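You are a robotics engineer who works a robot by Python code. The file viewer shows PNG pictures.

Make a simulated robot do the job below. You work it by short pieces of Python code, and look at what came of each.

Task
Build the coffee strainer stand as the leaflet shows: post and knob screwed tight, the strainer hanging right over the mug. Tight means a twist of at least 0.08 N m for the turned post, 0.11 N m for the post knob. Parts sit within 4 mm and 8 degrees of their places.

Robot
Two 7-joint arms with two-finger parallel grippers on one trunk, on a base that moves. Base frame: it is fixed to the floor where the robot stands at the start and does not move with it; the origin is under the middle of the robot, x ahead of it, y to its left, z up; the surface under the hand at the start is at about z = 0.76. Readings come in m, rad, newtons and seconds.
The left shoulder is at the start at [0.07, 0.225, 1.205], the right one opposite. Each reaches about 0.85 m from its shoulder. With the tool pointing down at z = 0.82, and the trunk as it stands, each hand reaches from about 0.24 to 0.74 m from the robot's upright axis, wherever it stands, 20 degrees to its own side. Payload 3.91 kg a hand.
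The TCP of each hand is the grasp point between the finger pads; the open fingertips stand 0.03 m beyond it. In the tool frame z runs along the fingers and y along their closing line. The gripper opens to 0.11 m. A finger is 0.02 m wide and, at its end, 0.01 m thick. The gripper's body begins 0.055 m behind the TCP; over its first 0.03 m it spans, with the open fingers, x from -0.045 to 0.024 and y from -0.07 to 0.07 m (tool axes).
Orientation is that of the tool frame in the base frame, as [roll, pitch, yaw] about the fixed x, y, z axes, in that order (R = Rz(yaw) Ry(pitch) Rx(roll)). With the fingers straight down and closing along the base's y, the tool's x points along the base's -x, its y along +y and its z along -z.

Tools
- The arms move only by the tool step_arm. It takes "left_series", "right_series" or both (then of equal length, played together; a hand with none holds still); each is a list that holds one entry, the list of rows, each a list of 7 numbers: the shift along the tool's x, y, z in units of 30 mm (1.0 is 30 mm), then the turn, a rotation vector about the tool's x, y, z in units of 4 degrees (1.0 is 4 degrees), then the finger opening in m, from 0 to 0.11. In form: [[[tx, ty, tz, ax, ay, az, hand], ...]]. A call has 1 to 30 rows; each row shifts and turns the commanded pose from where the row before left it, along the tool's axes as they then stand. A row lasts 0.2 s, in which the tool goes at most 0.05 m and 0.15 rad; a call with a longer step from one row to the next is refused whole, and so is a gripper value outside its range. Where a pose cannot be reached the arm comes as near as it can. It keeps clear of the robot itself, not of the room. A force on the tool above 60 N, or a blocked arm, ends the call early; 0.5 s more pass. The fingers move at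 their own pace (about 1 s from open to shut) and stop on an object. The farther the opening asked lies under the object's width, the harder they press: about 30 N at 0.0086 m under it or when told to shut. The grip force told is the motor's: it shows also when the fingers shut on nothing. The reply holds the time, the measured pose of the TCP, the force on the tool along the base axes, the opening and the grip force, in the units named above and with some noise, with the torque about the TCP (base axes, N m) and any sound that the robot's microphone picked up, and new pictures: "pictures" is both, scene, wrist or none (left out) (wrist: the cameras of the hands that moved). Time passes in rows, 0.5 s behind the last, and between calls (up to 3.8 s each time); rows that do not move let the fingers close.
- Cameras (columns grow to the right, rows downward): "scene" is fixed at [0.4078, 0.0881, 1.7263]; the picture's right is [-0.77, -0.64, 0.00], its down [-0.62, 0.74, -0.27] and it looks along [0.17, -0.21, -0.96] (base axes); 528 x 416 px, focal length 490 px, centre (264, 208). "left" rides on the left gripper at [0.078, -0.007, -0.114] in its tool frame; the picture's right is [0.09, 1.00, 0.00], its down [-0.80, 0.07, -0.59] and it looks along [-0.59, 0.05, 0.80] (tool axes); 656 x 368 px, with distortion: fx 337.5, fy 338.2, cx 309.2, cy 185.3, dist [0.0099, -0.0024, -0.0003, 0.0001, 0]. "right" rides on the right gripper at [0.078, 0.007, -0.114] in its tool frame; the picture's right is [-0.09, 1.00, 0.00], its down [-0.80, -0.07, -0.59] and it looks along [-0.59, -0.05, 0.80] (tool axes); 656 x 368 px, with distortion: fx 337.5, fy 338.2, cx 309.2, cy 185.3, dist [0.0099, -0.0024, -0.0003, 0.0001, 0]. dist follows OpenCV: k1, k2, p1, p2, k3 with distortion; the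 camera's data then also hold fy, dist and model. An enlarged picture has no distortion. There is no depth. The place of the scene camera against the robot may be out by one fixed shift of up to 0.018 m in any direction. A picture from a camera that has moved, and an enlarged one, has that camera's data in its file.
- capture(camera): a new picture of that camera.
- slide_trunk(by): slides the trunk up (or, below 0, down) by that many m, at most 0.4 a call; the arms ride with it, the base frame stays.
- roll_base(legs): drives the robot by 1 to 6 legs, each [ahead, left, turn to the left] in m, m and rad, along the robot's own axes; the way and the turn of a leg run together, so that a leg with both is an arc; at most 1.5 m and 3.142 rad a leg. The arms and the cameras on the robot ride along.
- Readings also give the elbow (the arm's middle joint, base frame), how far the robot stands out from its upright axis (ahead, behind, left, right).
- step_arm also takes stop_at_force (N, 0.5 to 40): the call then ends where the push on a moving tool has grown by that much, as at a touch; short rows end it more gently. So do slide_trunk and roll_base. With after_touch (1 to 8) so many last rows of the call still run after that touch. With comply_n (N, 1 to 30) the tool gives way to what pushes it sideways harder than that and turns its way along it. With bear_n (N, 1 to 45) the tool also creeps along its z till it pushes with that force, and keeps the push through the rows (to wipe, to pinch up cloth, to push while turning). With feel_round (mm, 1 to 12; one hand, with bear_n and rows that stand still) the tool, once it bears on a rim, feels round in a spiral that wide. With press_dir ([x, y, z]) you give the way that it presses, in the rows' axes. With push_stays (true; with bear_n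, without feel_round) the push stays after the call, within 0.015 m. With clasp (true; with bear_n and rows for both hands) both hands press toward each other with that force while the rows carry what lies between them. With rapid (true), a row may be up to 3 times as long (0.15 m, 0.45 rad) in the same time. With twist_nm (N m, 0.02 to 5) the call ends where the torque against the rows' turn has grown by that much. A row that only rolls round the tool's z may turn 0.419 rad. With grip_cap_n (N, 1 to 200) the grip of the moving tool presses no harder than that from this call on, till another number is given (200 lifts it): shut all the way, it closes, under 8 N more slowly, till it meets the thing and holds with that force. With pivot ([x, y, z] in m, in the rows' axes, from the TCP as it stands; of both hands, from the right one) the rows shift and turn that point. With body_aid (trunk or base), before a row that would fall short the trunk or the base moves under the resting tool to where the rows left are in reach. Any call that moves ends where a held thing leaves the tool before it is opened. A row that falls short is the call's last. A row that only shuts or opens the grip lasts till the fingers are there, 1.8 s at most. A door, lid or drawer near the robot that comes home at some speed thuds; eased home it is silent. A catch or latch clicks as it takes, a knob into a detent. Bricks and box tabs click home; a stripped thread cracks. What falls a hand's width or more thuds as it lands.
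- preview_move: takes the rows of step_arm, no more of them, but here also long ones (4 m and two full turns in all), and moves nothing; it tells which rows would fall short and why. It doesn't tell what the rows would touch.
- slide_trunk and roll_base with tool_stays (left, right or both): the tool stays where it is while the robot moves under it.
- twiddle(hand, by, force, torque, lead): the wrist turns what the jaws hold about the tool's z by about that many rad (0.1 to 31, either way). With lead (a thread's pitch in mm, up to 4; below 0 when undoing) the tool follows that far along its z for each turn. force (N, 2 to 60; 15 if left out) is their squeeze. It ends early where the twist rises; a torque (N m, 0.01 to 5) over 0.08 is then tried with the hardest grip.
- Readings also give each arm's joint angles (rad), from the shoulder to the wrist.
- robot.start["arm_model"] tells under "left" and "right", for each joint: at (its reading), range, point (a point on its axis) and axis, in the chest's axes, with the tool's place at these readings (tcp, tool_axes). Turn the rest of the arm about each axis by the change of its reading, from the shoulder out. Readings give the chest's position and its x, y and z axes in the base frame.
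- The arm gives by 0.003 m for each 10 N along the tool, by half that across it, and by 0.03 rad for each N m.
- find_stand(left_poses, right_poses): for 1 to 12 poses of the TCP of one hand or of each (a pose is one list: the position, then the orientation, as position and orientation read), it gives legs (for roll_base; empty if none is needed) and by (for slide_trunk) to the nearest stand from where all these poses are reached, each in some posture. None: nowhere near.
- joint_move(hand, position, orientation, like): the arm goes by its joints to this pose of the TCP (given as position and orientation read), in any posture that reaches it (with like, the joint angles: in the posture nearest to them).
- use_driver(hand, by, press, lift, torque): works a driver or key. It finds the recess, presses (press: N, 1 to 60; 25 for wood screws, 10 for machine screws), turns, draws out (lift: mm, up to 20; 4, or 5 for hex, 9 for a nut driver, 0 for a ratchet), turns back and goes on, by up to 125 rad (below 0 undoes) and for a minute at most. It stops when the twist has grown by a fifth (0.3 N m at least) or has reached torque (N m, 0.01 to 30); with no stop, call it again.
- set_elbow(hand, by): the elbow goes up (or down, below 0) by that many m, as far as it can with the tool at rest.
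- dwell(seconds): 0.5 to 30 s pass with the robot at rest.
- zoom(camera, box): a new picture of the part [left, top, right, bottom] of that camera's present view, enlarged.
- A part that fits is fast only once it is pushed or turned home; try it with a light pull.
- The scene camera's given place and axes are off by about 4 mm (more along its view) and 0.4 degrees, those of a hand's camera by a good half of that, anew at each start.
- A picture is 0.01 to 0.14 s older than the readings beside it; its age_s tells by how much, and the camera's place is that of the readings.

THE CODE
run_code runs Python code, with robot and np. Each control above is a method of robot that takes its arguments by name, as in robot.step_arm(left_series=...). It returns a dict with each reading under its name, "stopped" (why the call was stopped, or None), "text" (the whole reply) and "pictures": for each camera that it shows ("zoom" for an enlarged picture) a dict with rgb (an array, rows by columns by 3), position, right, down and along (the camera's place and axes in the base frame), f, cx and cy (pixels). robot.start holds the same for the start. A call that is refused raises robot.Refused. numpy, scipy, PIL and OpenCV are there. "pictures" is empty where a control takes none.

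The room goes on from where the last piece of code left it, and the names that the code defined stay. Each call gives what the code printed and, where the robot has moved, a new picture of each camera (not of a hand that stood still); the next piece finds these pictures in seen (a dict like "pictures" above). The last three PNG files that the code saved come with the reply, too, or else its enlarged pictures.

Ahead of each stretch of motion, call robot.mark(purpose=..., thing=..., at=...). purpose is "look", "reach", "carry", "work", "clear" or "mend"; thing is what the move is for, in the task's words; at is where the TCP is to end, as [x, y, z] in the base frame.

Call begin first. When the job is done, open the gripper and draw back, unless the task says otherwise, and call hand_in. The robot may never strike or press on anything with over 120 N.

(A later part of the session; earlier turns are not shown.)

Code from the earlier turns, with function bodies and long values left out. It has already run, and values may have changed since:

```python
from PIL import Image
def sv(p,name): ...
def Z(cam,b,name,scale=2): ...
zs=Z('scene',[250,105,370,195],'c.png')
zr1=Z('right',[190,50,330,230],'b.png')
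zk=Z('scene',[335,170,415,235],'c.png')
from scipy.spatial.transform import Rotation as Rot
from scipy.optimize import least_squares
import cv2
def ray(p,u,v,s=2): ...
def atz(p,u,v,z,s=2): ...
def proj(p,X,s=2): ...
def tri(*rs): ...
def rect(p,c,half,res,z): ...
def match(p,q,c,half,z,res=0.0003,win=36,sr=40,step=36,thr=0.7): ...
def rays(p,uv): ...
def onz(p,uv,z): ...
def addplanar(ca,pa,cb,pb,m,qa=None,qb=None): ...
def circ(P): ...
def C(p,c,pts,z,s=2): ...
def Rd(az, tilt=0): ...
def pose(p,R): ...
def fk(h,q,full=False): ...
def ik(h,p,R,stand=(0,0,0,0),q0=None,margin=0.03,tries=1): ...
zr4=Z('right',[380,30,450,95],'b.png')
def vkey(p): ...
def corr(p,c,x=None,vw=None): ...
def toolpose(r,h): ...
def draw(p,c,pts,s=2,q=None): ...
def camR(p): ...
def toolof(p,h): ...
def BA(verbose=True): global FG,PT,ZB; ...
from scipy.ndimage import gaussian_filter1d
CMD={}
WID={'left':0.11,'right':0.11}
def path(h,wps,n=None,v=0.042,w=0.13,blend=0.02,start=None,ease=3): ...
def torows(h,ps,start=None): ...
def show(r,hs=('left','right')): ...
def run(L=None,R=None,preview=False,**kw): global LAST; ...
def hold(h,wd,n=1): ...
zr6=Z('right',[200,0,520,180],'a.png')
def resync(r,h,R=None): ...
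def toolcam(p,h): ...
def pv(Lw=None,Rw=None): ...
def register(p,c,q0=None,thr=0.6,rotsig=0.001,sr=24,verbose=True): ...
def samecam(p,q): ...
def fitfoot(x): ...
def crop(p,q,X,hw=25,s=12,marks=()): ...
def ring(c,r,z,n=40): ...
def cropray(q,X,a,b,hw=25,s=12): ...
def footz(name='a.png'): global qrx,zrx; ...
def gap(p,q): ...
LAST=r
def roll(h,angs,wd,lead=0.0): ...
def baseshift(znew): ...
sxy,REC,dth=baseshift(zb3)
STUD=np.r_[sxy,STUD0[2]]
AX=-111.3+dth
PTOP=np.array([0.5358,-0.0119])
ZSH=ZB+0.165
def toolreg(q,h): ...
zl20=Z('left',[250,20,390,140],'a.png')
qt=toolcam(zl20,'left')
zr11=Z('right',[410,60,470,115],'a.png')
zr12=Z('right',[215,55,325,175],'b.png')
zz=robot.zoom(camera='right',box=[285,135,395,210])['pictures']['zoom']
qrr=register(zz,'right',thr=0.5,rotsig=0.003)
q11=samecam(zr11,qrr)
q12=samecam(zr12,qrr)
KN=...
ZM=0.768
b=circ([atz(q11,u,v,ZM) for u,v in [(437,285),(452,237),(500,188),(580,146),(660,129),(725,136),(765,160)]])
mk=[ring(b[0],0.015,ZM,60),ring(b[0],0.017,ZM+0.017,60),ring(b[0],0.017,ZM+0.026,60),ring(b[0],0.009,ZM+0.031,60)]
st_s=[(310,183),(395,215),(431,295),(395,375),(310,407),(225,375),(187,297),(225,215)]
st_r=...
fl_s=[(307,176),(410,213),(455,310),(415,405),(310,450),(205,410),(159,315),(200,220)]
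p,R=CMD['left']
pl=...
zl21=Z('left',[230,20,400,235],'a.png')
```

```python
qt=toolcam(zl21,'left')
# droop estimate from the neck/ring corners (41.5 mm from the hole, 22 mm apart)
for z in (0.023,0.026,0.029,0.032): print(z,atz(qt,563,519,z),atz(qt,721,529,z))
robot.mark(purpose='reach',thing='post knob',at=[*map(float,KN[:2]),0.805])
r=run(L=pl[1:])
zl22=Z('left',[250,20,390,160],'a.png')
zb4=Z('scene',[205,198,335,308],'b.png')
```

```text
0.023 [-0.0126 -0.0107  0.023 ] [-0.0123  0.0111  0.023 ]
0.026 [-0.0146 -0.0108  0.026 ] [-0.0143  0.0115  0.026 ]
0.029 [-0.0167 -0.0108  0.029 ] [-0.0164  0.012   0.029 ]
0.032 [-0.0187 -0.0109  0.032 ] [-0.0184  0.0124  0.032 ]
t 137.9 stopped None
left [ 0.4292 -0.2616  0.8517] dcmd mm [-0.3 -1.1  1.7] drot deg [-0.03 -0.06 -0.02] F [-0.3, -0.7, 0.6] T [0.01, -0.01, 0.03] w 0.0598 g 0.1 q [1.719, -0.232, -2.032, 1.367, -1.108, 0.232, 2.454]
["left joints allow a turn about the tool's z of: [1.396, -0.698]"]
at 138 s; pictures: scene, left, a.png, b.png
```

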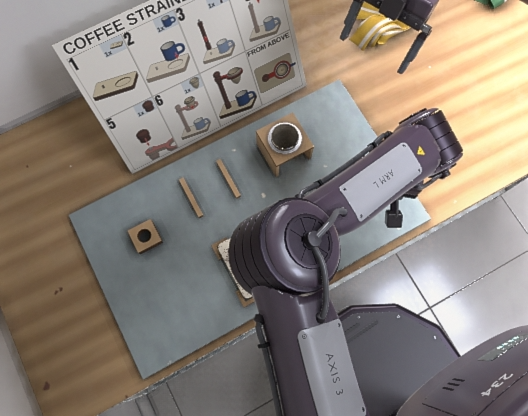

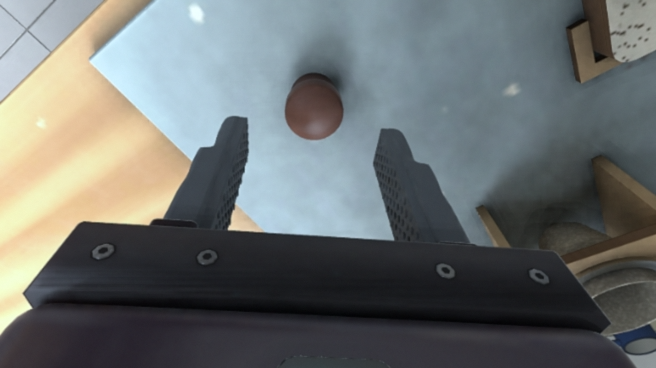

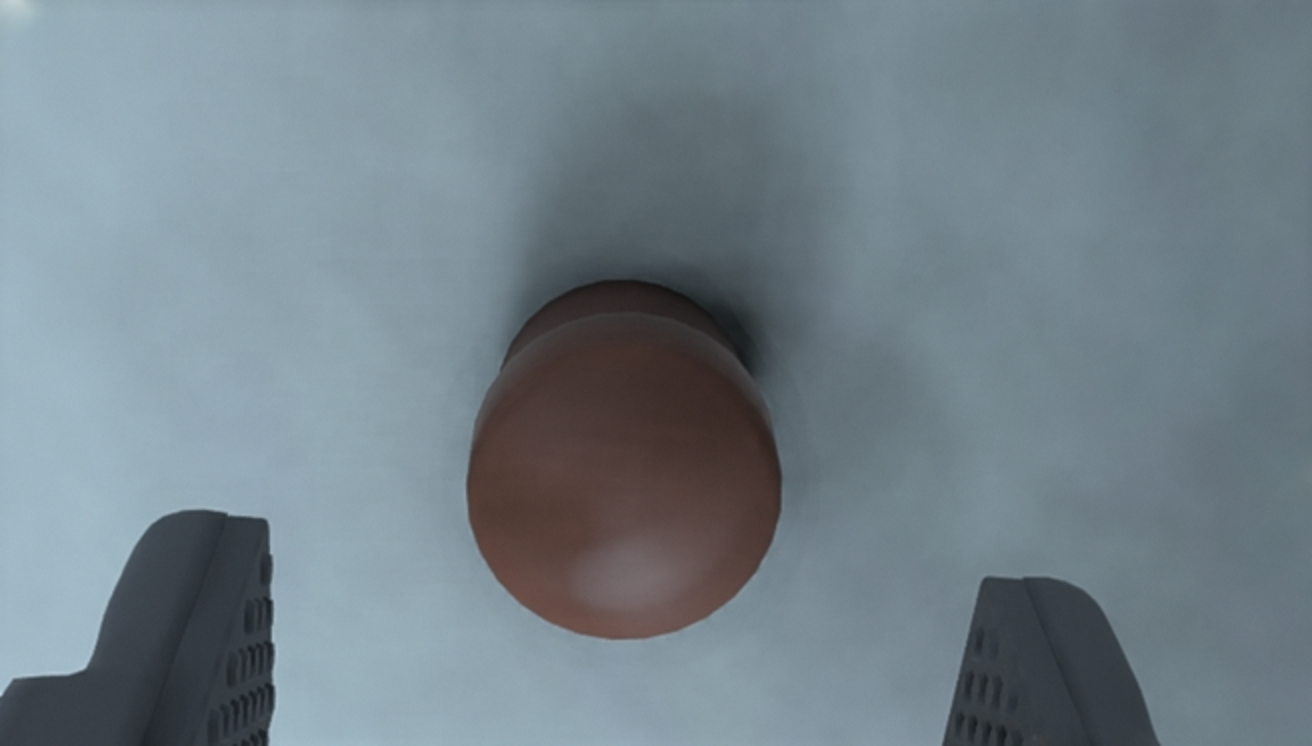

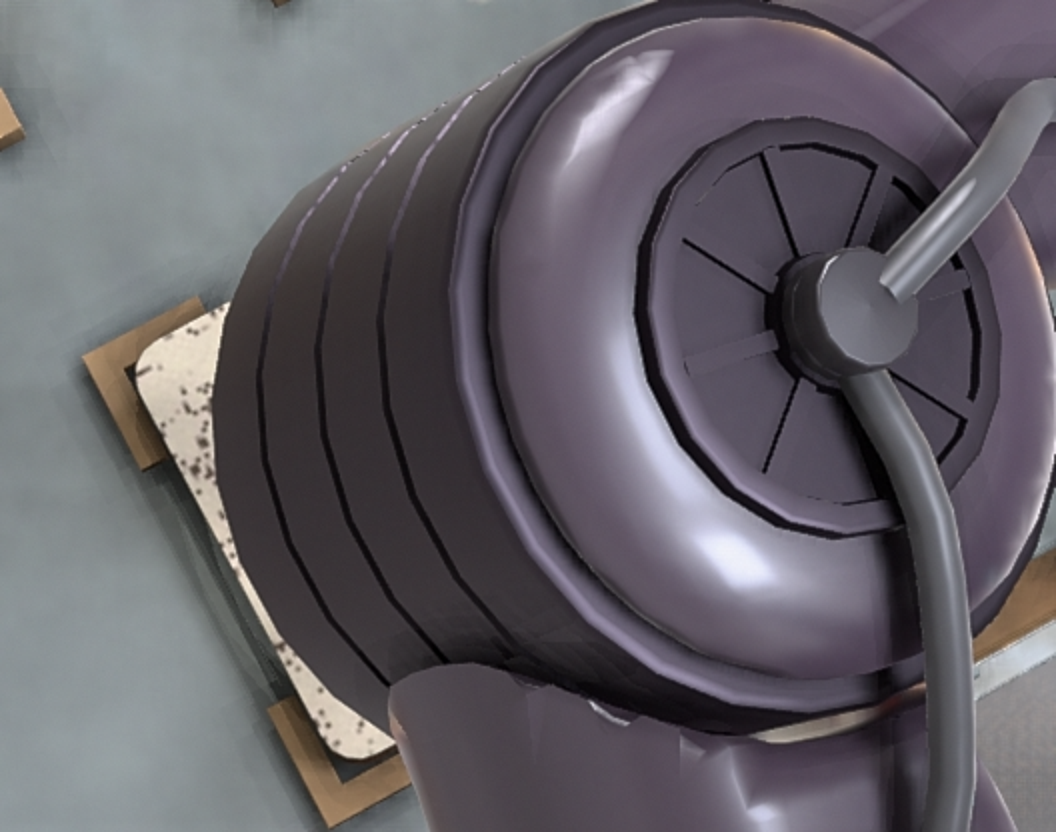

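```python
qt=toolcam(zl22,'left')
kf=[(503,362),(522,325),(560,295),(595,281),(625,278),(660,283),(700,305),(730,338)]
kh=[(466,485),(472,530),(495,578),(540,618),(590,636),(625,639),(665,634),(720,608),(760,565),(778,520),(782,480)]
for z in (0.081,0.0825,0.084): print('foot',z,circ([atz(qt,u,v,z) for u,v in kf]))
for z in (0.056,0.0575,0.059): print('head',z,circ([atz(qt,u,v,z) for u,v in kh]))
print(toolof(zl22,'left')[0],LAST['left_elbow'])
```

```text
foot 0.081 (array([0.0021, 0.0006]), np.float64(0.0276), 0.05)
foot 0.0825 (array([0.0015, 0.0007]), np.float64(0.0278), 0.06)
foot 0.084 (array([0.0009, 0.0007]), np.float64(0.028), 0.06)
head 0.056 (array([0.002 , 0.0006]), np.float64(0.0314), 0.05)
head 0.0575 (array([0.0013, 0.0007]), np.float64(0.0316), 0.05)
head 0.059 (array([0.0006, 0.0008]), np.float64(0.0319), 0.05)
[ 0.4302 -0.2635  0.8496] [0.4525, 0.0063, 1.2339]
at 138 s; pictures: none, as the robot has not moved
```

```python
p,R=CMD['left'];t=p+R@[0.0013,0.0007,0.0455]
pl=path('left',[(p+R@[0.0013,0.0007,0.02],R,0.06),(t,R,0.06)],v=0.018,ease=2,blend=0.004)
pl+=[(t,R,0.0)]*3
r=run(L=pl)
zl23=Z('left',[240,70,390,210],'a.png')
```

```text
t 140.7 stopped None
left [ 0.4284 -0.2599  0.8044] dcmd mm [-1.  -0.9 -0.1] drot deg [ 0.08 -0.26 -0.08] F [0.2, -0.5, -0.2] T [-0.02, 0.0, -0.02] w 0.0302 g 30.2 q [1.62, -0.26, -2.096, 1.29, -1.061, 0.183, 2.419]
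["left joints allow a turn about the tool's z of: [1.222, -0.873]"]
at 141 s; pictures: scene, left, a.png
```

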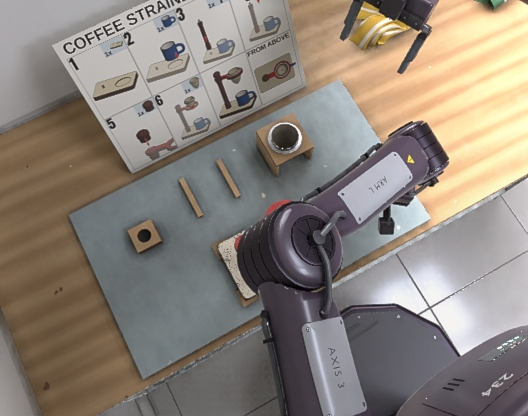

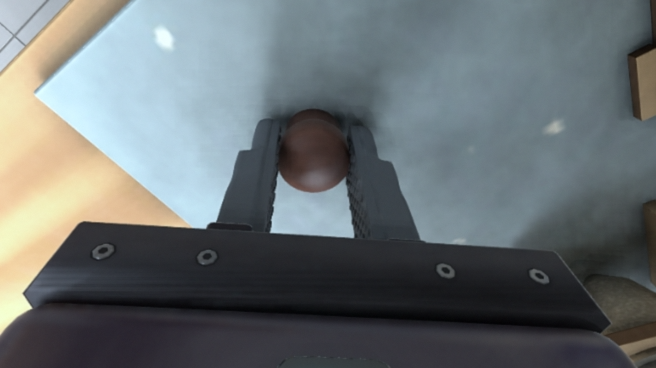

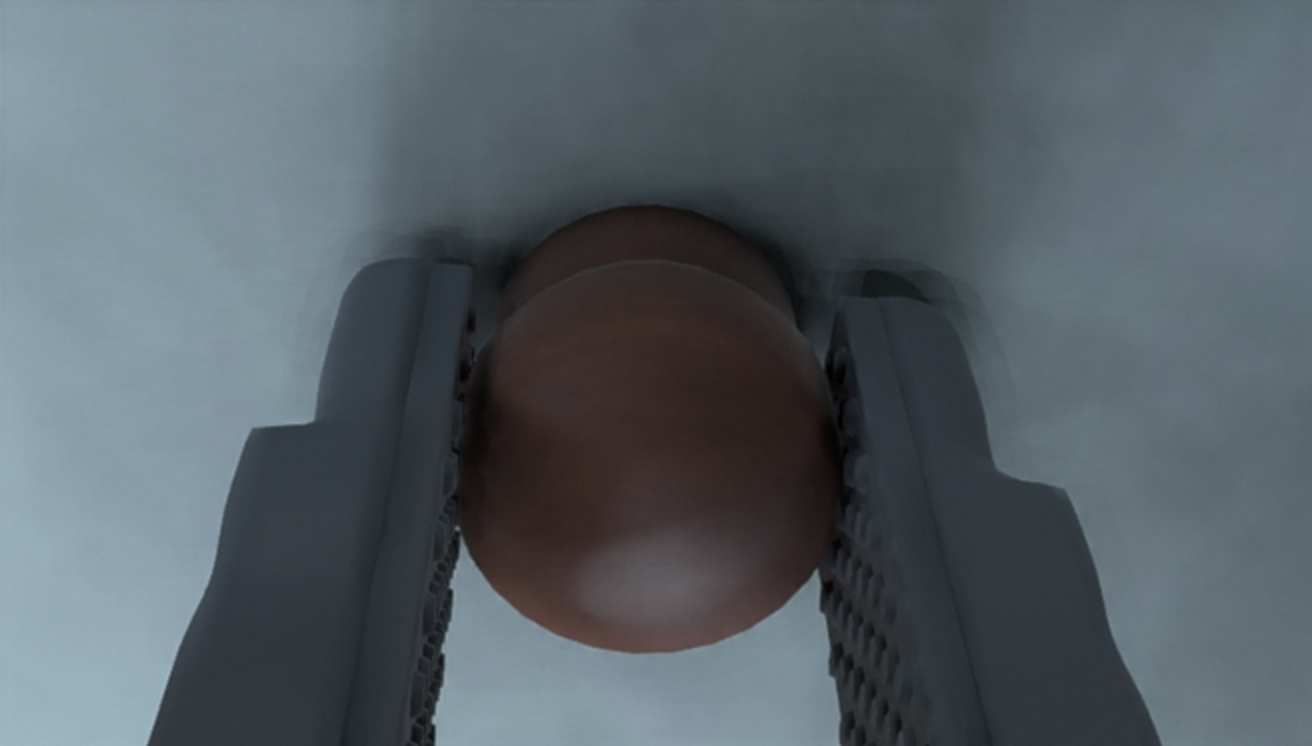

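```python
qt=toolcam(zl23,'left')
kf2=[(503,295),(520,265),(555,231),(600,210),(650,204),(700,211),(745,235),(778,270),(793,305)]
for z in (0.036,0.0375,0.039): print('foot',z,circ([atz(qt,u,v,z) for u,v in kf2]))
for z in (0.011,0.0125,0.014): print('head',z,circ([atz(qt,u,v,z) for u,v in [(461,510),(478,570),(520,617),(580,646),(645,655),(710,645),(770,615),(815,570),(838,510)]]))
RL=Rd(150);RF=Rd(AX+360,53);RINGC=np.r_[PTOP+0.08*np.array([np.cos(np.radians(-111.05)),np.sin(np.radians(-111.05))]),ZSH+0.0045]
FORK=RINGC-RF@[-0.004,0,0.012];hd=np.array([np.cos(np.radians(AX+180)),np.sin(np.radians(AX+180)),0]);PRE=FORK-0.075*hd+[0,0,0.006];print(FORK,PRE)
p,R=CMD['left']
pl=path('left',[(p+[0,0,0.13],R,0),([0.45,-0.205,1.025],Rd(125),0),([*PTOP,1.028],RL,0),([*PTOP,1.012],RL,0)],v=0.035,blend=0.012)
pr=path('right',[(PRE,RF,0.11)],v=0.035,w=0.11)
d=10;pr=hold('right',0.11,d)+pr;pl=pl+[pl[-1]]*(len(pr)-len(pl))
for a,b in zip(pl,pr): print(a[0],b[0])
run(pl,pr,preview=True)
```

```text
foot 0.036 (array([0.0001, 0.0001]), np.float64(0.0277), 0.04)
foot 0.0375 (array([-0.0007,  0.0002]), np.float64(0.0279), 0.04)
foot 0.039 (array([-0.0015,  0.0003]), np.float64(0.0282), 0.04)
head 0.011 (array([-0.0011,  0.0001]), np.float64(0.0305), 0.12)
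head 0.0125 (array([-0.0021,  0.0002]), np.float64(0.0309), 0.12)
head 0.014 (array([-0.003 ,  0.0003]), np.float64(0.0313), 0.13)
[ 0.5027 -0.0977  0.9597] [ 0.4757 -0.1677  0.9657]
[ 0.4294 -0.259   0.8156] [ 0.59 -0.44  0.97]
[ 0.4294 -0.259   0.8377] [ 0.59 -0.44  0.97]
[ 0.4294 -0.259   0.8709] [ 0.59 -0.44  0.97]
[ 0.4294 -0.259   0.9041] [ 0.59 -0.44  0.97]
[ 0.4306 -0.2559  0.9363] [ 0.59 -0.44  0.97]
[ 0.4363 -0.2409  0.9648] [ 0.59 -0.44  0.97]
[ 0.4427 -0.2242  0.9928] [ 0.59 -0.44  0.97]
[ 0.4496 -0.2064  1.0185] [ 0.59 -0.44  0.97]
[ 0.4614 -0.1793  1.0254] [ 0.59 -0.44  0.97]
[ 0.4749 -0.1489  1.0259] [ 0.59 -0.44  0.97]
[ 0.4884 -0.1186  1.0263] [ 0.5858 -0.4299  0.9698]
[ 0.5019 -0.0883  1.0268] [ 0.5773 -0.4097  0.9695]
[ 0.5153 -0.0579  1.0273] [ 0.5646 -0.3795  0.9691]
[ 0.5287 -0.028   1.0273] [ 0.5519 -0.3492  0.9686]
[ 0.5347 -0.0143  1.0203] [ 0.5392 -0.319   0.9681]
[ 0.5358 -0.0119  1.012 ] [ 0.5265 -0.2887  0.9676]
[ 0.5358 -0.0119  1.012 ] [ 0.5138 -0.2585  0.9672]
[ 0.5358 -0.0119  1.012 ] [ 0.5011 -0.2282  0.9667]
[ 0.5358 -0.0119  1.012 ] [ 0.4884 -0.1979  0.9662]
[ 0.5358 -0.0119  1.012 ] [ 0.4799 -0.1778  0.9659]
[ 0.5358 -0.0119  1.012 ] [ 0.4757 -0.1677  0.9657]
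21 rows: every row is in reach
at 141 s; pictures: scene
```

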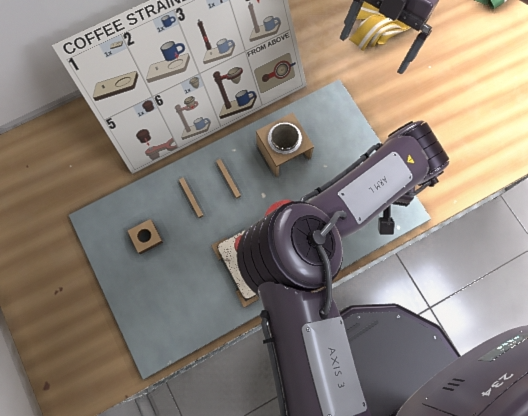

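```python
robot.mark(purpose='carry',thing='post knob',at=[*map(float,PTOP),1.0])
r=run(pl,pr)
zr13=Z('right',[230,130,390,225],'a.png')
zl24=Z('left',[230,20,400,220],'b.png')
```

```text
t 146.1 stopped None
left [ 0.5351 -0.0106  1.011 ] dcmd mm [-0.7  1.3 -1. ] drot deg [-0.19 -0.02 -0.23] F [-0.2, -0.6, 0.4] T [-0.01, 0.03, 0.01] w 0.0302 g 30.0 q [2.178, 0.637, -2.056, 1.976, -1.283, 0.396, 2.63]
right [ 0.4769 -0.1659  0.9664] dcmd mm [1.2 1.8 0.7] drot deg [-0.57  0.28  0.08] F [0.4, -0.3, -1.3] T [-0.02, 0.01, -0.01] w 0.1101 g 0.0 q [1.45, 0.969, -1.67, 2.056, -0.59, 0.234, 1.173]
["left joints allow a turn about the tool's z of: [5.76, -0.349]", "right joints allow a turn about the tool's z of: [1.92, -4.363]"]
at 146 s; pictures: scene, right, left, a.png, b.png
```

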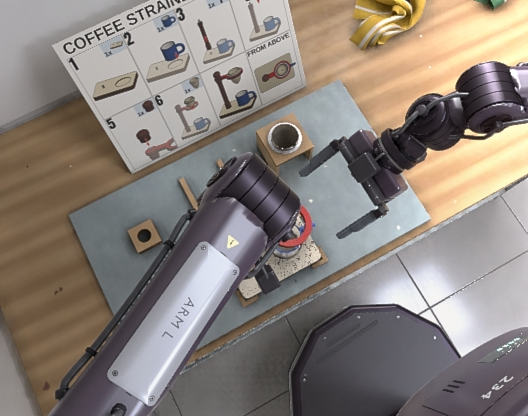

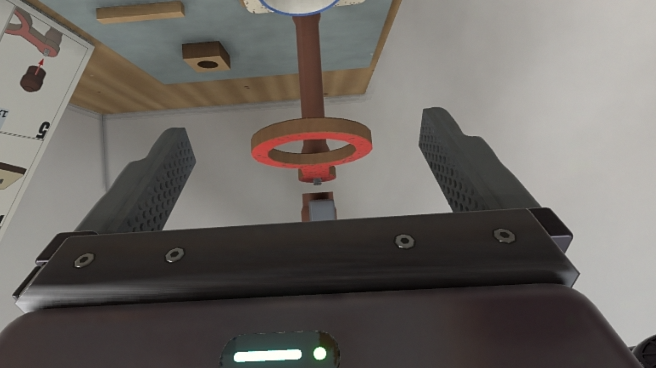

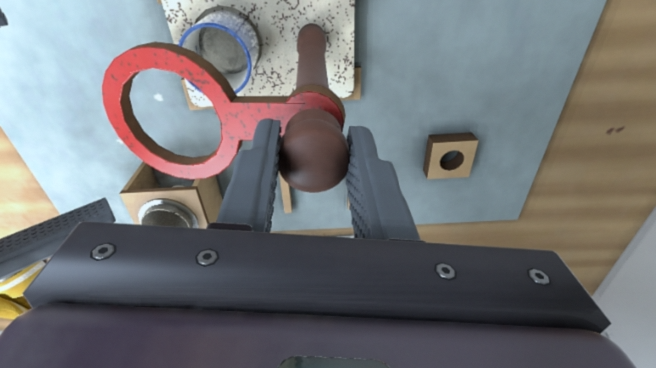

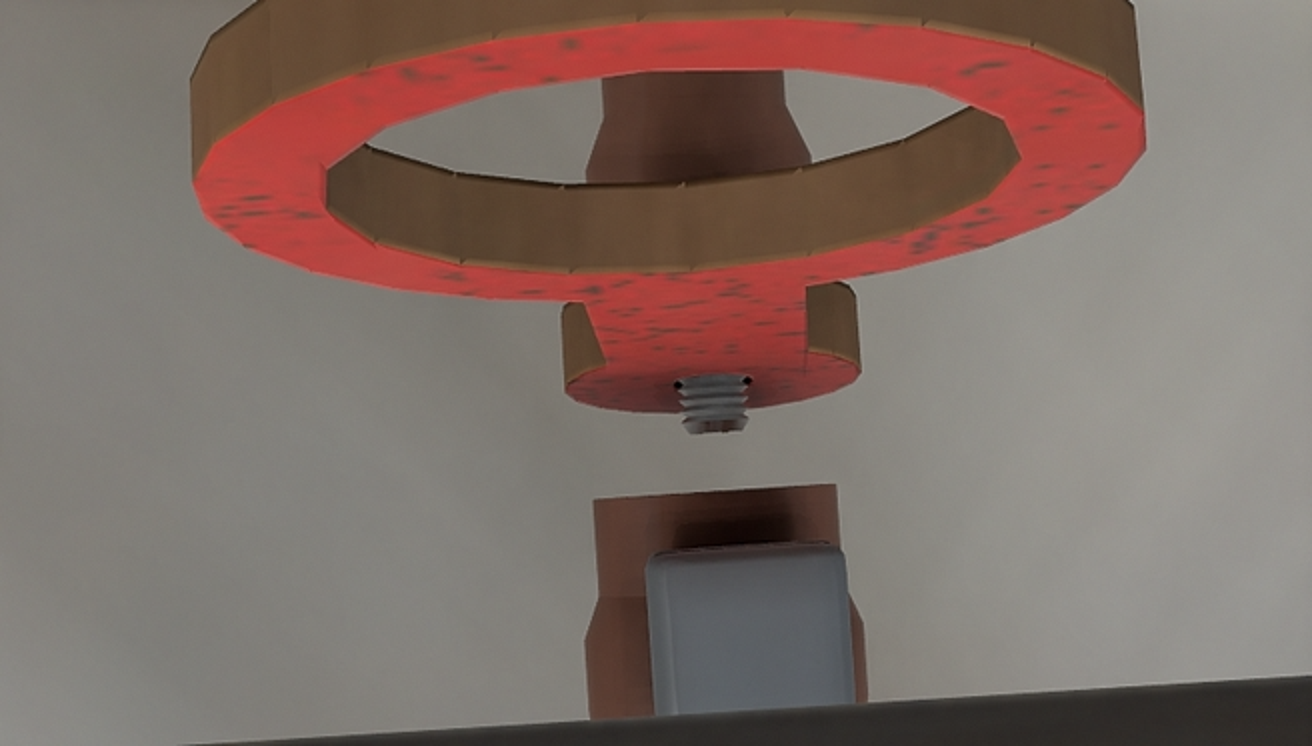

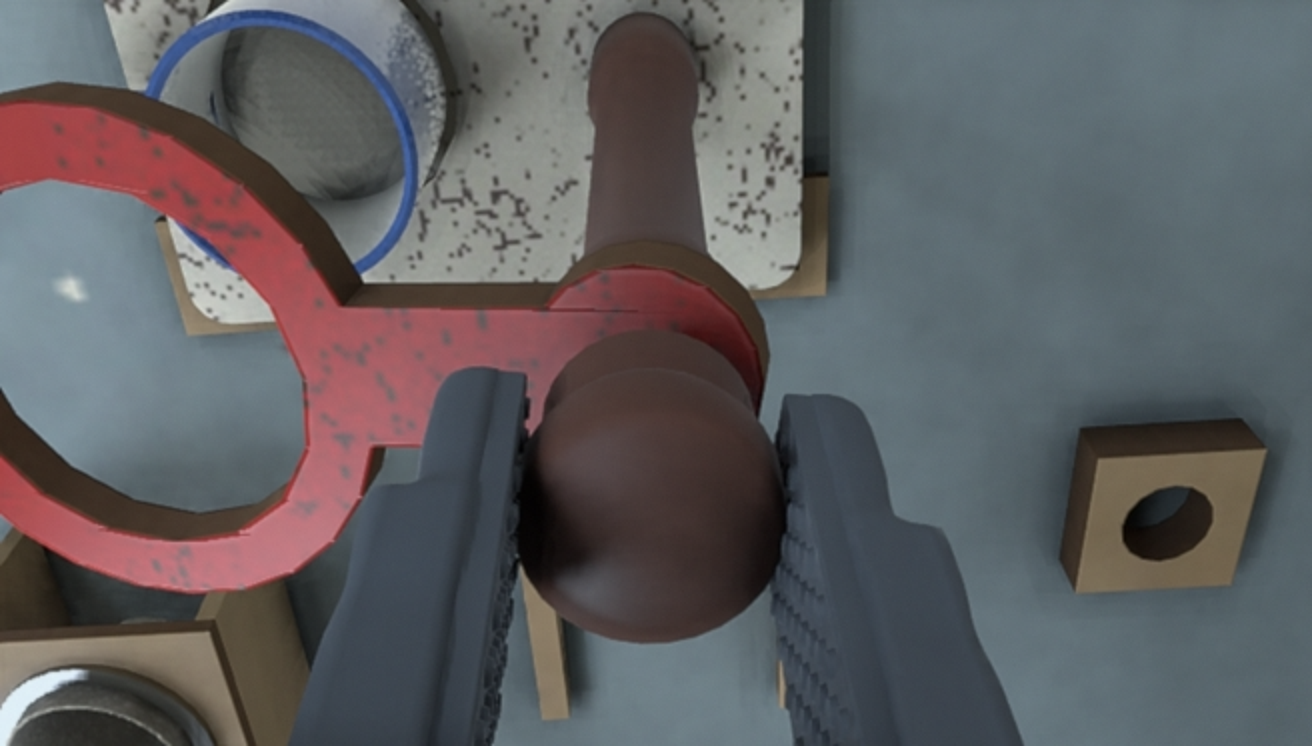

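```python
zl25=robot.zoom(camera='left',box=[165,0,375,115])['pictures']['zoom']
ql=register(zl25,'left');q24=samecam(zl24,ql)
Pt,Rt=toolreg(q24,'left');print('tool',Pt,np.degrees(Rot.from_matrix(Rt@CMD['left'][1].T).as_rotvec()))
kf3=[(546,400),(562,370),(595,342),(650,330),(700,340),(735,370),(752,400)]
for z in (0.974,0.9755,0.977): print('knob foot',z,circ([atz(q24,u,v,z) for u,v in kf3]))
print('post foot',circ([atz(q24,u,v,ZB) for u,v in [(594,52),(603,30),(622,16),(645,12),(668,19),(686,37),(694,58)]]),STUD)
# post's shaft edges -> lateral offset of its axis from the stud's vertical
def axis_off(q,L,Rr,z):
    o,d1=ray(q,*L);_,d2=ray(q,*Rr);d=d1+d2;d/=np.linalg.norm(d)
    n=np.cross(d,[0,0,1.]);n/=np.linalg.norm(n);return n[:2],(o[:2]-STUD[:2])@n[:2]*1000
print('shaft top',axis_off(q24,(585.5,245),(706,252),0))
print('shaft low',axis_off(q24,(595,135),(693,140),0))
print('knob foot',axis_off(q24,(546,392),(753,405),0))
print('knob head',axis_off(q24,(519,510),(784,525),0))
im=zl24['rgb'].astype(float)
Image.fromarray(cv2.resize(zl24['rgb'][80:260,240:420],None,fx=5,fy=5,interpolation=cv2.INTER_CUBIC)).save('a.png')
```

```text
reg n 113 shift mm [ 0.87 -0.63  0.6 ] rot mrad [-0.2  -0.42  0.01] med res mm 0.03
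tool [ 0.5367 -0.0123  1.0107] [-0.167   0.1032 -0.3364]
knob foot 0.974 (array([ 0.5371, -0.0126]), np.float64(0.0278), 0.08)
knob foot 0.9755 (array([ 0.5364, -0.0122]), np.float64(0.0276), 0.08)
knob foot 0.977 (array([ 0.5357, -0.0119]), np.float64(0.0273), 0.08)
post foot (array([ 0.5357, -0.0123]), np.float64(0.0257), 0.14) [ 0.5355 -0.0123  0.798 ]
shaft top (array([-0.4113, -0.9115]), np.float64(-0.3556934189368049))
shaft low (array([-0.4125, -0.911 ]), np.float64(-0.25240099867516674))
knob foot (array([-0.4081, -0.9129]), np.float64(-0.6255903951519453))
knob head (array([-0.4078, -0.9131]), np.float64(-0.6482895085933534))
at 146 s; pictures: a.png
```

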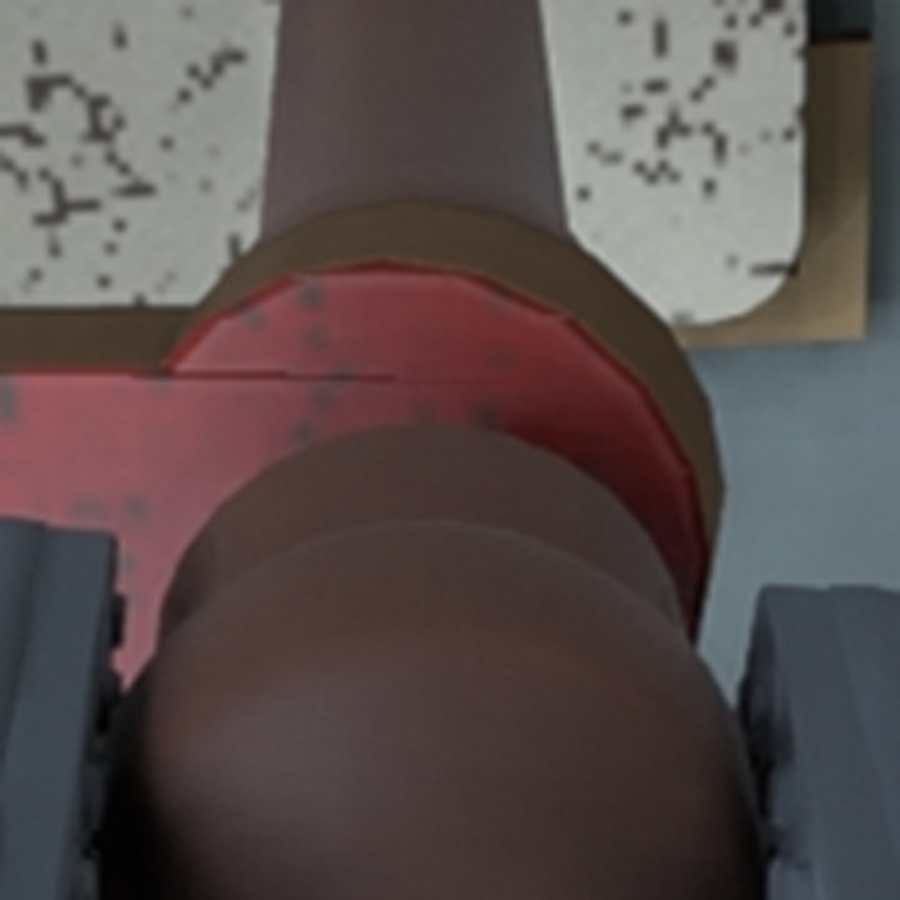

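```python
p,R=CMD['left'];t=p+[-0.00055,-0.0001,0]
pl=[(t-[0,0,d],R,0.0) for d in (0.002,0.004,0.006,0.0075,0.009,0.010,0.011,0.012,0.013,0.014,0.015,0.016)]
r=run(L=pl,stop_at_force=4)
zr14=Z('right',[230,110,390,225],'a.png')
```

```text
t 148.5 stopped stopped in row 9 (left hand): the force on the tool changed by as much as was asked; the commanded pose now lies on the row's line, as far along as the tool got
left [ 0.5343 -0.0112  1.0015] dcmd mm [-1.   0.8  5.5] drot deg [-0.14 -0.05 -0.23] F [-0.9, 0.3, -0.7] T [0.0, -0.02, 0.03] w 0.0302 g 29.3 q [2.173, 0.632, -2.082, 1.981, -1.255, 0.38, 2.639]
["left joints allow a turn about the tool's z of: [5.76, -0.349]", "stopped in row 9 (left hand): the force on the tool changed by as much as was asked; the commanded pose now lies on the row's line, as far along as the tool got"]
at 148 s; pictures: scene, left, a.png
```

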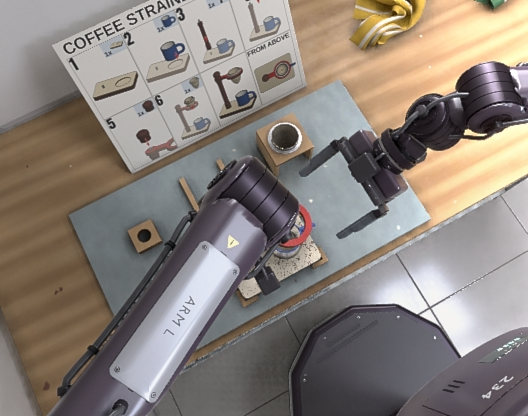

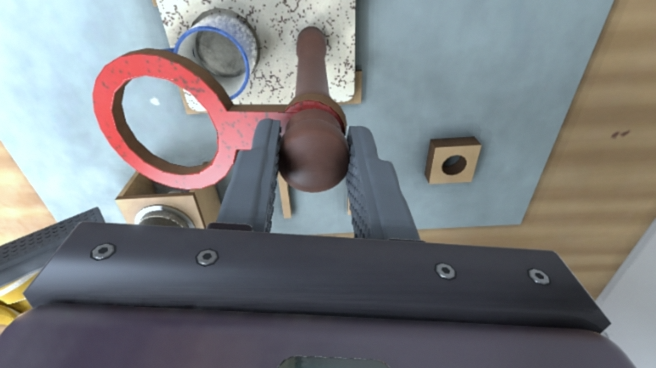

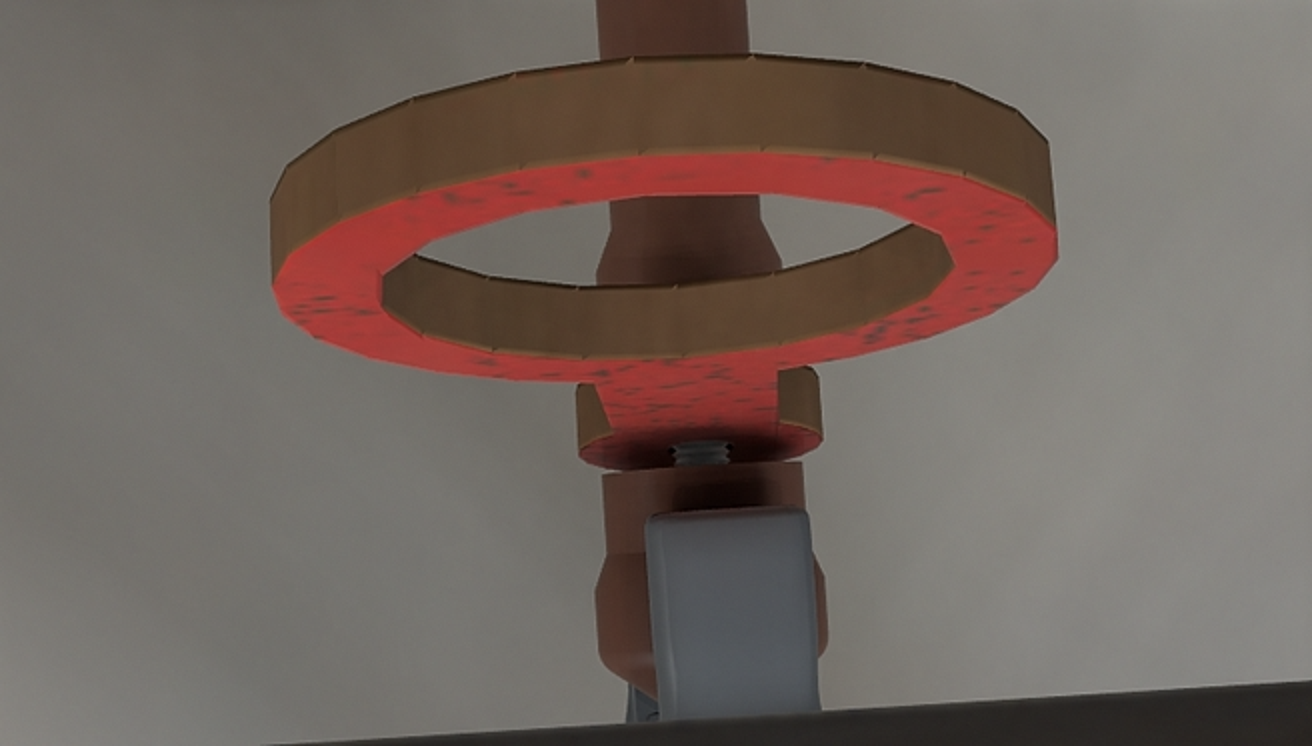

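```python
CMD['left']=(CMD['left'][0]+[0,0,0.006],CMD['left'][1])
zl26=Z('left',[80,35,290,200],'a.png')
zl25=robot.zoom(camera='left',box=[165,0,375,115])['pictures']['zoom']
ql=register(zl25,'left');q26=samecam(zl26,ql);print(toolreg(q26,'left')[0])
def redmask(p):
    im=p['rgb'].astype(float);return (im[...,0]>1.45*im[...,1])&(im[...,0]>1.3*im[...,2])&(im[...,0]>70)&(im[...,2]>0.8*im[...,1])
def armpose(x):
    yaw,droop,dz=x[:3]
    R=Rot.from_euler('ZY',[np.radians(yaw),np.radians(droop)]).as_matrix()
    return np.r_[STUD[:2],ZSH+0.009+dz]+R[:,0]*x[3],R
def edgepts(p,q,x,r,sign,angs):
    o,R=armpose(x);im=p['rgb'].astype(np.float32);red=(im[...,0]-im[...,1])/(im.sum(-1)+20);out=[]
    for a in np.radians(angs):
        rr=r+sign*np.linspace(-0.004,0.004,81)
        X=o+(R@np.stack([0.08+rr*np.cos(a),rr*np.sin(a),0*rr])).T
        uv=proj(q,X,1).astype(np.float32)
        if (uv<1).any() or (uv[:,0]>p['rgb'].shape[1]-2).any() or (uv[:,1]>p['rgb'].shape[0]-2).any(): continue
        s=cv2.remap(red,uv[None,:,0],uv[None,:,1],cv2.INTER_LINEAR)[0]
        if s[:10].mean()<0.16: continue
        g=np.gradient(gaussian_filter1d(s,2));k=g.argmin()
        if g[k]<-0.004: out.append(uv[k])
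    return np.array(out)
def fitarm(views,x0,fixdroop=None,name=None):
    x=np.array(x0,float)
    for it in range(4):
        data=[(q,edgepts(p,q,x,0.0397,1,np.arange(-150,151,6)),edgepts(p,q,x,0.0293,-1,np.arange(0,360,6))) for p,q in views]
        def f(y):
            o,R=armpose(y);res=[]
            for q,eo,ei in data:
                for uv,r in ((eo,y[4]),(ei,y[5])):
                    if len(uv)==0: continue
                    d=rays(q,uv);X=q['position']+d*(((o-q['position'])@R[:,2])/(d@R[:,2]))[:,None]
                    L=(X-o)@R;res.append((np.hypot(L[:,0]-0.08,L[:,1])-r)/0.0003)
            res.append([(y[2]-0.013*np.sin(np.radians(y[1])))/0.0005,y[3]/0.0007,(y[4]-0.0396)/0.0003,(y[5]-0.0293)/0.0004])
            return np.concatenate(res)
        s=least_squares(f,np.r_[x[:4],0.0396,0.0293],loss='soft_l1',x_scale=[1,1,.001,.001,.001,.001]);x=s.x
    o,R=armpose(x);c=o+R[:,0]*0.08
    print('yaw %.2f droop %.2f dz %.1f dx %.1f ro %.1f ri %.1f'%(x[0],x[1],*(x[2:]*1000)),'centre',c,'n',[(len(a),len(b)) for _,a,b in data],'med',round(float(np.median(abs(s.fun)))*0.3,2))
    if name:
        p,q=views[0];a=np.linspace(0,2*np.pi,60)
        Image.fromarray(draw(p,None,[o+R@[0.08+r*np.cos(t),r*np.sin(t),0] for r in x[4:6] for t in a],q=q)).save(name)
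    return x,c
xa,ca=fitarm([(zl26,q26)],[-111,11,0.0025,0],name='a.png')
print('target yaw',np.degrees(np.arctan2(*(REC-STUD[:2])[::-1])))
qt=toolcam(zr14,'right');Pr,Rr_=toolof(zr14,'right');q14=corr(zr14,'right')
print('right cam: post',axis_off(q14,(597,30),(748,22),0),'knob',axis_off(q14,(602,478),(803,465),0))
o,d1=ray(q14,271,245);_,d2=ray(q14,1056,200);d=d1+d2;n=np.cross(d,[0,0,1.]);n/=np.linalg.norm(n);print('ring',n,(o-ca)@n*1000)
print(Pr-CMD['right'][0],np.degrees(Rot.from_matrix(Rr_@CMD['right'][1].T).as_rotvec()))
```

```text
reg n 116 shift mm [ 0.52  0.14 -0.05] rot mrad [-0.04 -0.86  1.03] med res mm 0.028
[ 0.5361 -0.0122  1.001 ]
yaw -110.49 droop 10.02 dz 2.5 dx 0.1 ro 39.8 ri 29.1 centre [ 0.5079 -0.0862  0.9488] n [(37, 41)] med 0.11
target yaw -111.02046009523828
right cam: post (array([ 0.9214, -0.3885]), np.float64(-0.2656001260538967)) knob (array([ 0.9214, -0.3885]), np.float64(-0.27316579727643636))
ring [ 0.9173 -0.3982  0.    ] -1.1857768880033046
[0.0011 0.0022 0.0002] [-0.5562  0.1911 -0.0165]
at 148 s; pictures: a.png
```

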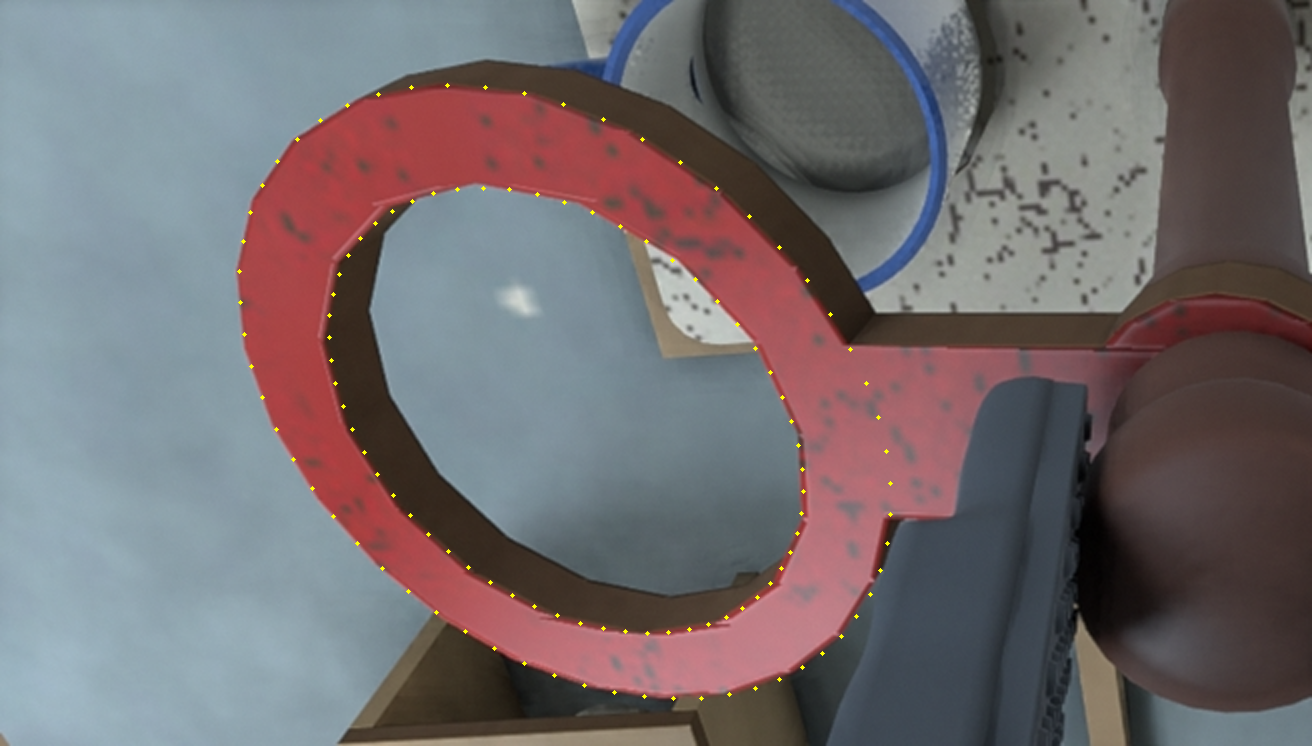

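```python
nn=np.array([0.933,-0.359,0]);FK=FORK-0.0003*nn-[0.0004,0.001,0]
robot.mark(purpose='reach',thing='ring arm (steady it)',at=list(map(float,FK)))
pr=path('right',[(FK,RF,0.11)],v=0.02,ease=2)
pr[-2]=(pr[-2][0],pr[-2][1],0.095);pr[-1]=(pr[-1][0],pr[-1][1],0.09);pr+=[(FK,RF,0.0825)]
run(R=pr,preview=True)
r=run(R=pr)
zr15=Z('right',[185,110,445,225],'a.png')
zl27=Z('left',[40,10,290,225],'b.png')
```

```text
6 rows: every row is in reach
t 150.0 stopped None
right [ 0.5031 -0.096   0.9601] dcmd mm [1.  2.6 0.4] drot deg [-0.89  0.24  0.23] F [0.4, 0.2, -0.3] T [0.01, -0.03, 0.01] w 0.083 g 0.1 q [1.412, 0.73, -1.642, 1.963, -0.585, 0.108, 1.25]
["right joints allow a turn about the tool's z of: [1.92, -4.538]"]
at 150 s; pictures: scene, right, a.png, b.png
```

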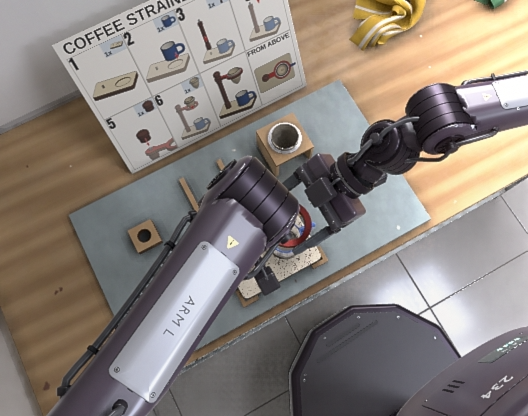

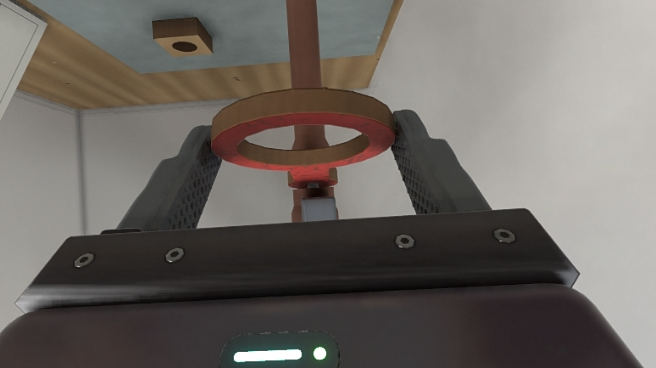

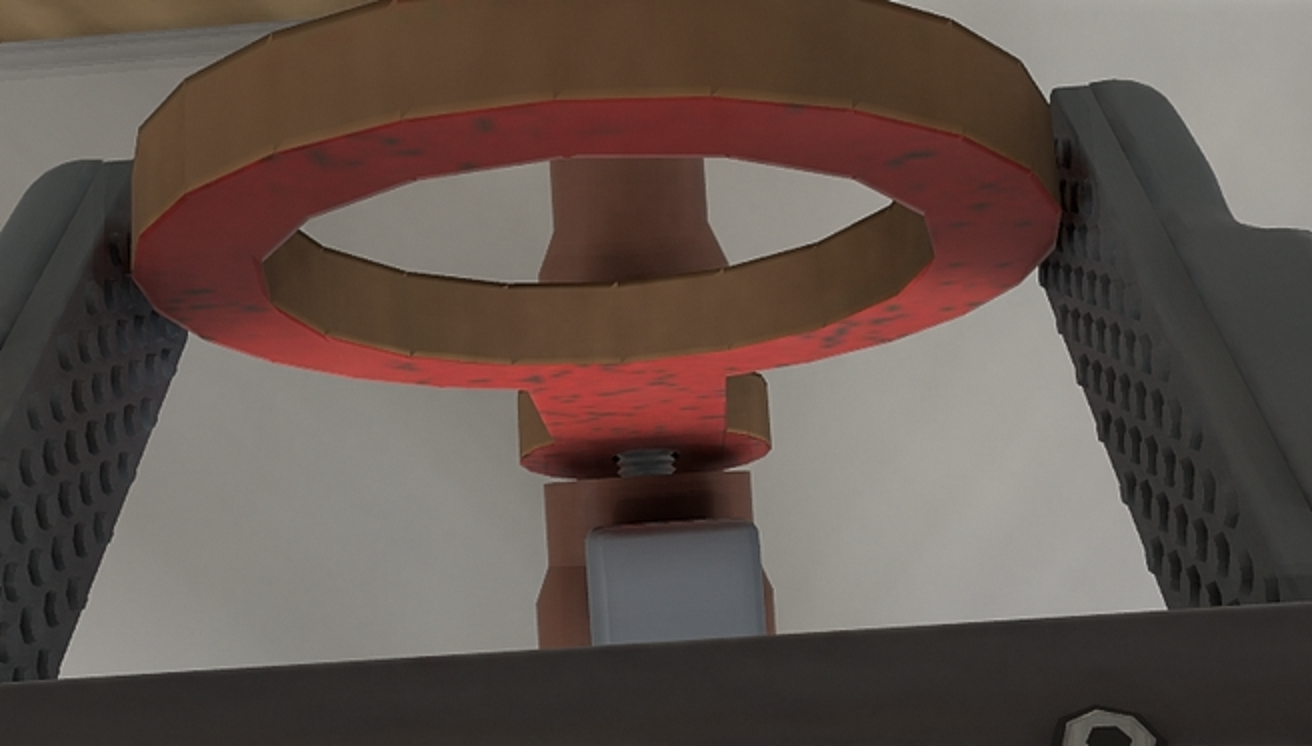

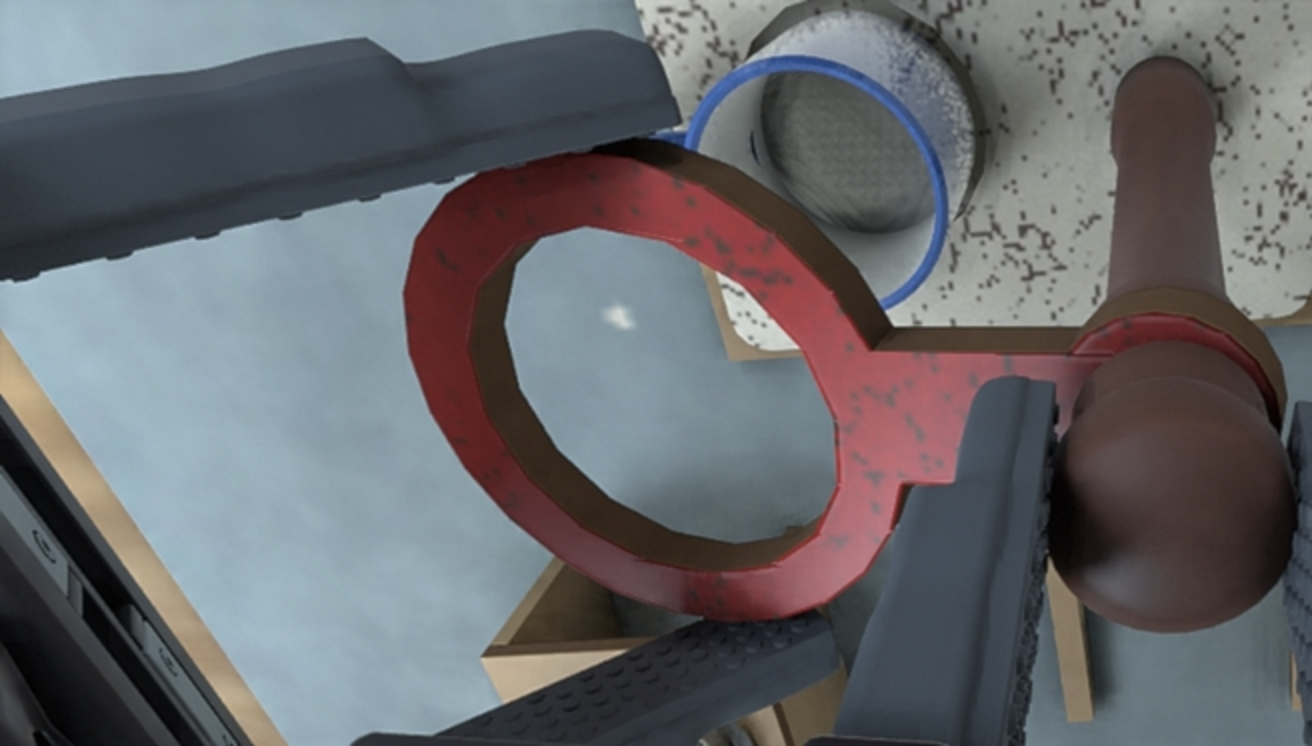

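```python
fw=np.array([0.15,0.28]+[0.35]*13+[0.25,0.12]);print(fw.sum())
robot.mark(purpose='work',thing='post knob',at=[*map(float,PTOP),0.996])
pl=roll('left',fw,0.0)
rp=run(L=pl,preview=True)
assert 'every row' in rp['text']
k0=robot.zoom(camera='right',box=[275,150,355,215])['pictures']['zoom']
r=run(L=pl,bear_n=4,twist_nm=0.15)
k1=robot.zoom(camera='right',box=[275,150,355,215])['pictures']['zoom']
Image.fromarray(np.vstack([k0['rgb'],k1['rgb']])).resize((984,1119)).save('a.png')
show(r,['right'])
```

```text
5.35
17 rows: every row is in reach
t 153.8 stopped None
left [ 0.5343 -0.0115  1.0015] dcmd mm [-1.   0.5 -0.5] drot deg [ 0.01 -0.12  0.  ] F [0.7, 2.1, 4.4] T [0.13, 0.1, 0.0] w 0.0302 g 29.5 q [2.482, 0.415, -2.487, 2.035, -0.819, 0.536, -2.552]
["left joints allow a turn about the tool's z of: [0.349, -5.76]"]
t 153.8 stopped None
right [ 0.5031 -0.0959  0.9601] dcmd mm [1.  2.7 0.4] drot deg [-0.89  0.24  0.23] F [-0.2, 0.6, -0.1] T [0.02, -0.05, -0.03] w 0.083 g 0.0 q [1.412, 0.73, -1.642, 1.962, -0.585, 0.108, 1.248]
["left joints allow a turn about the tool's z of: [0.349, -5.76]"]
at 154 s; pictures: scene, left, a.png
```

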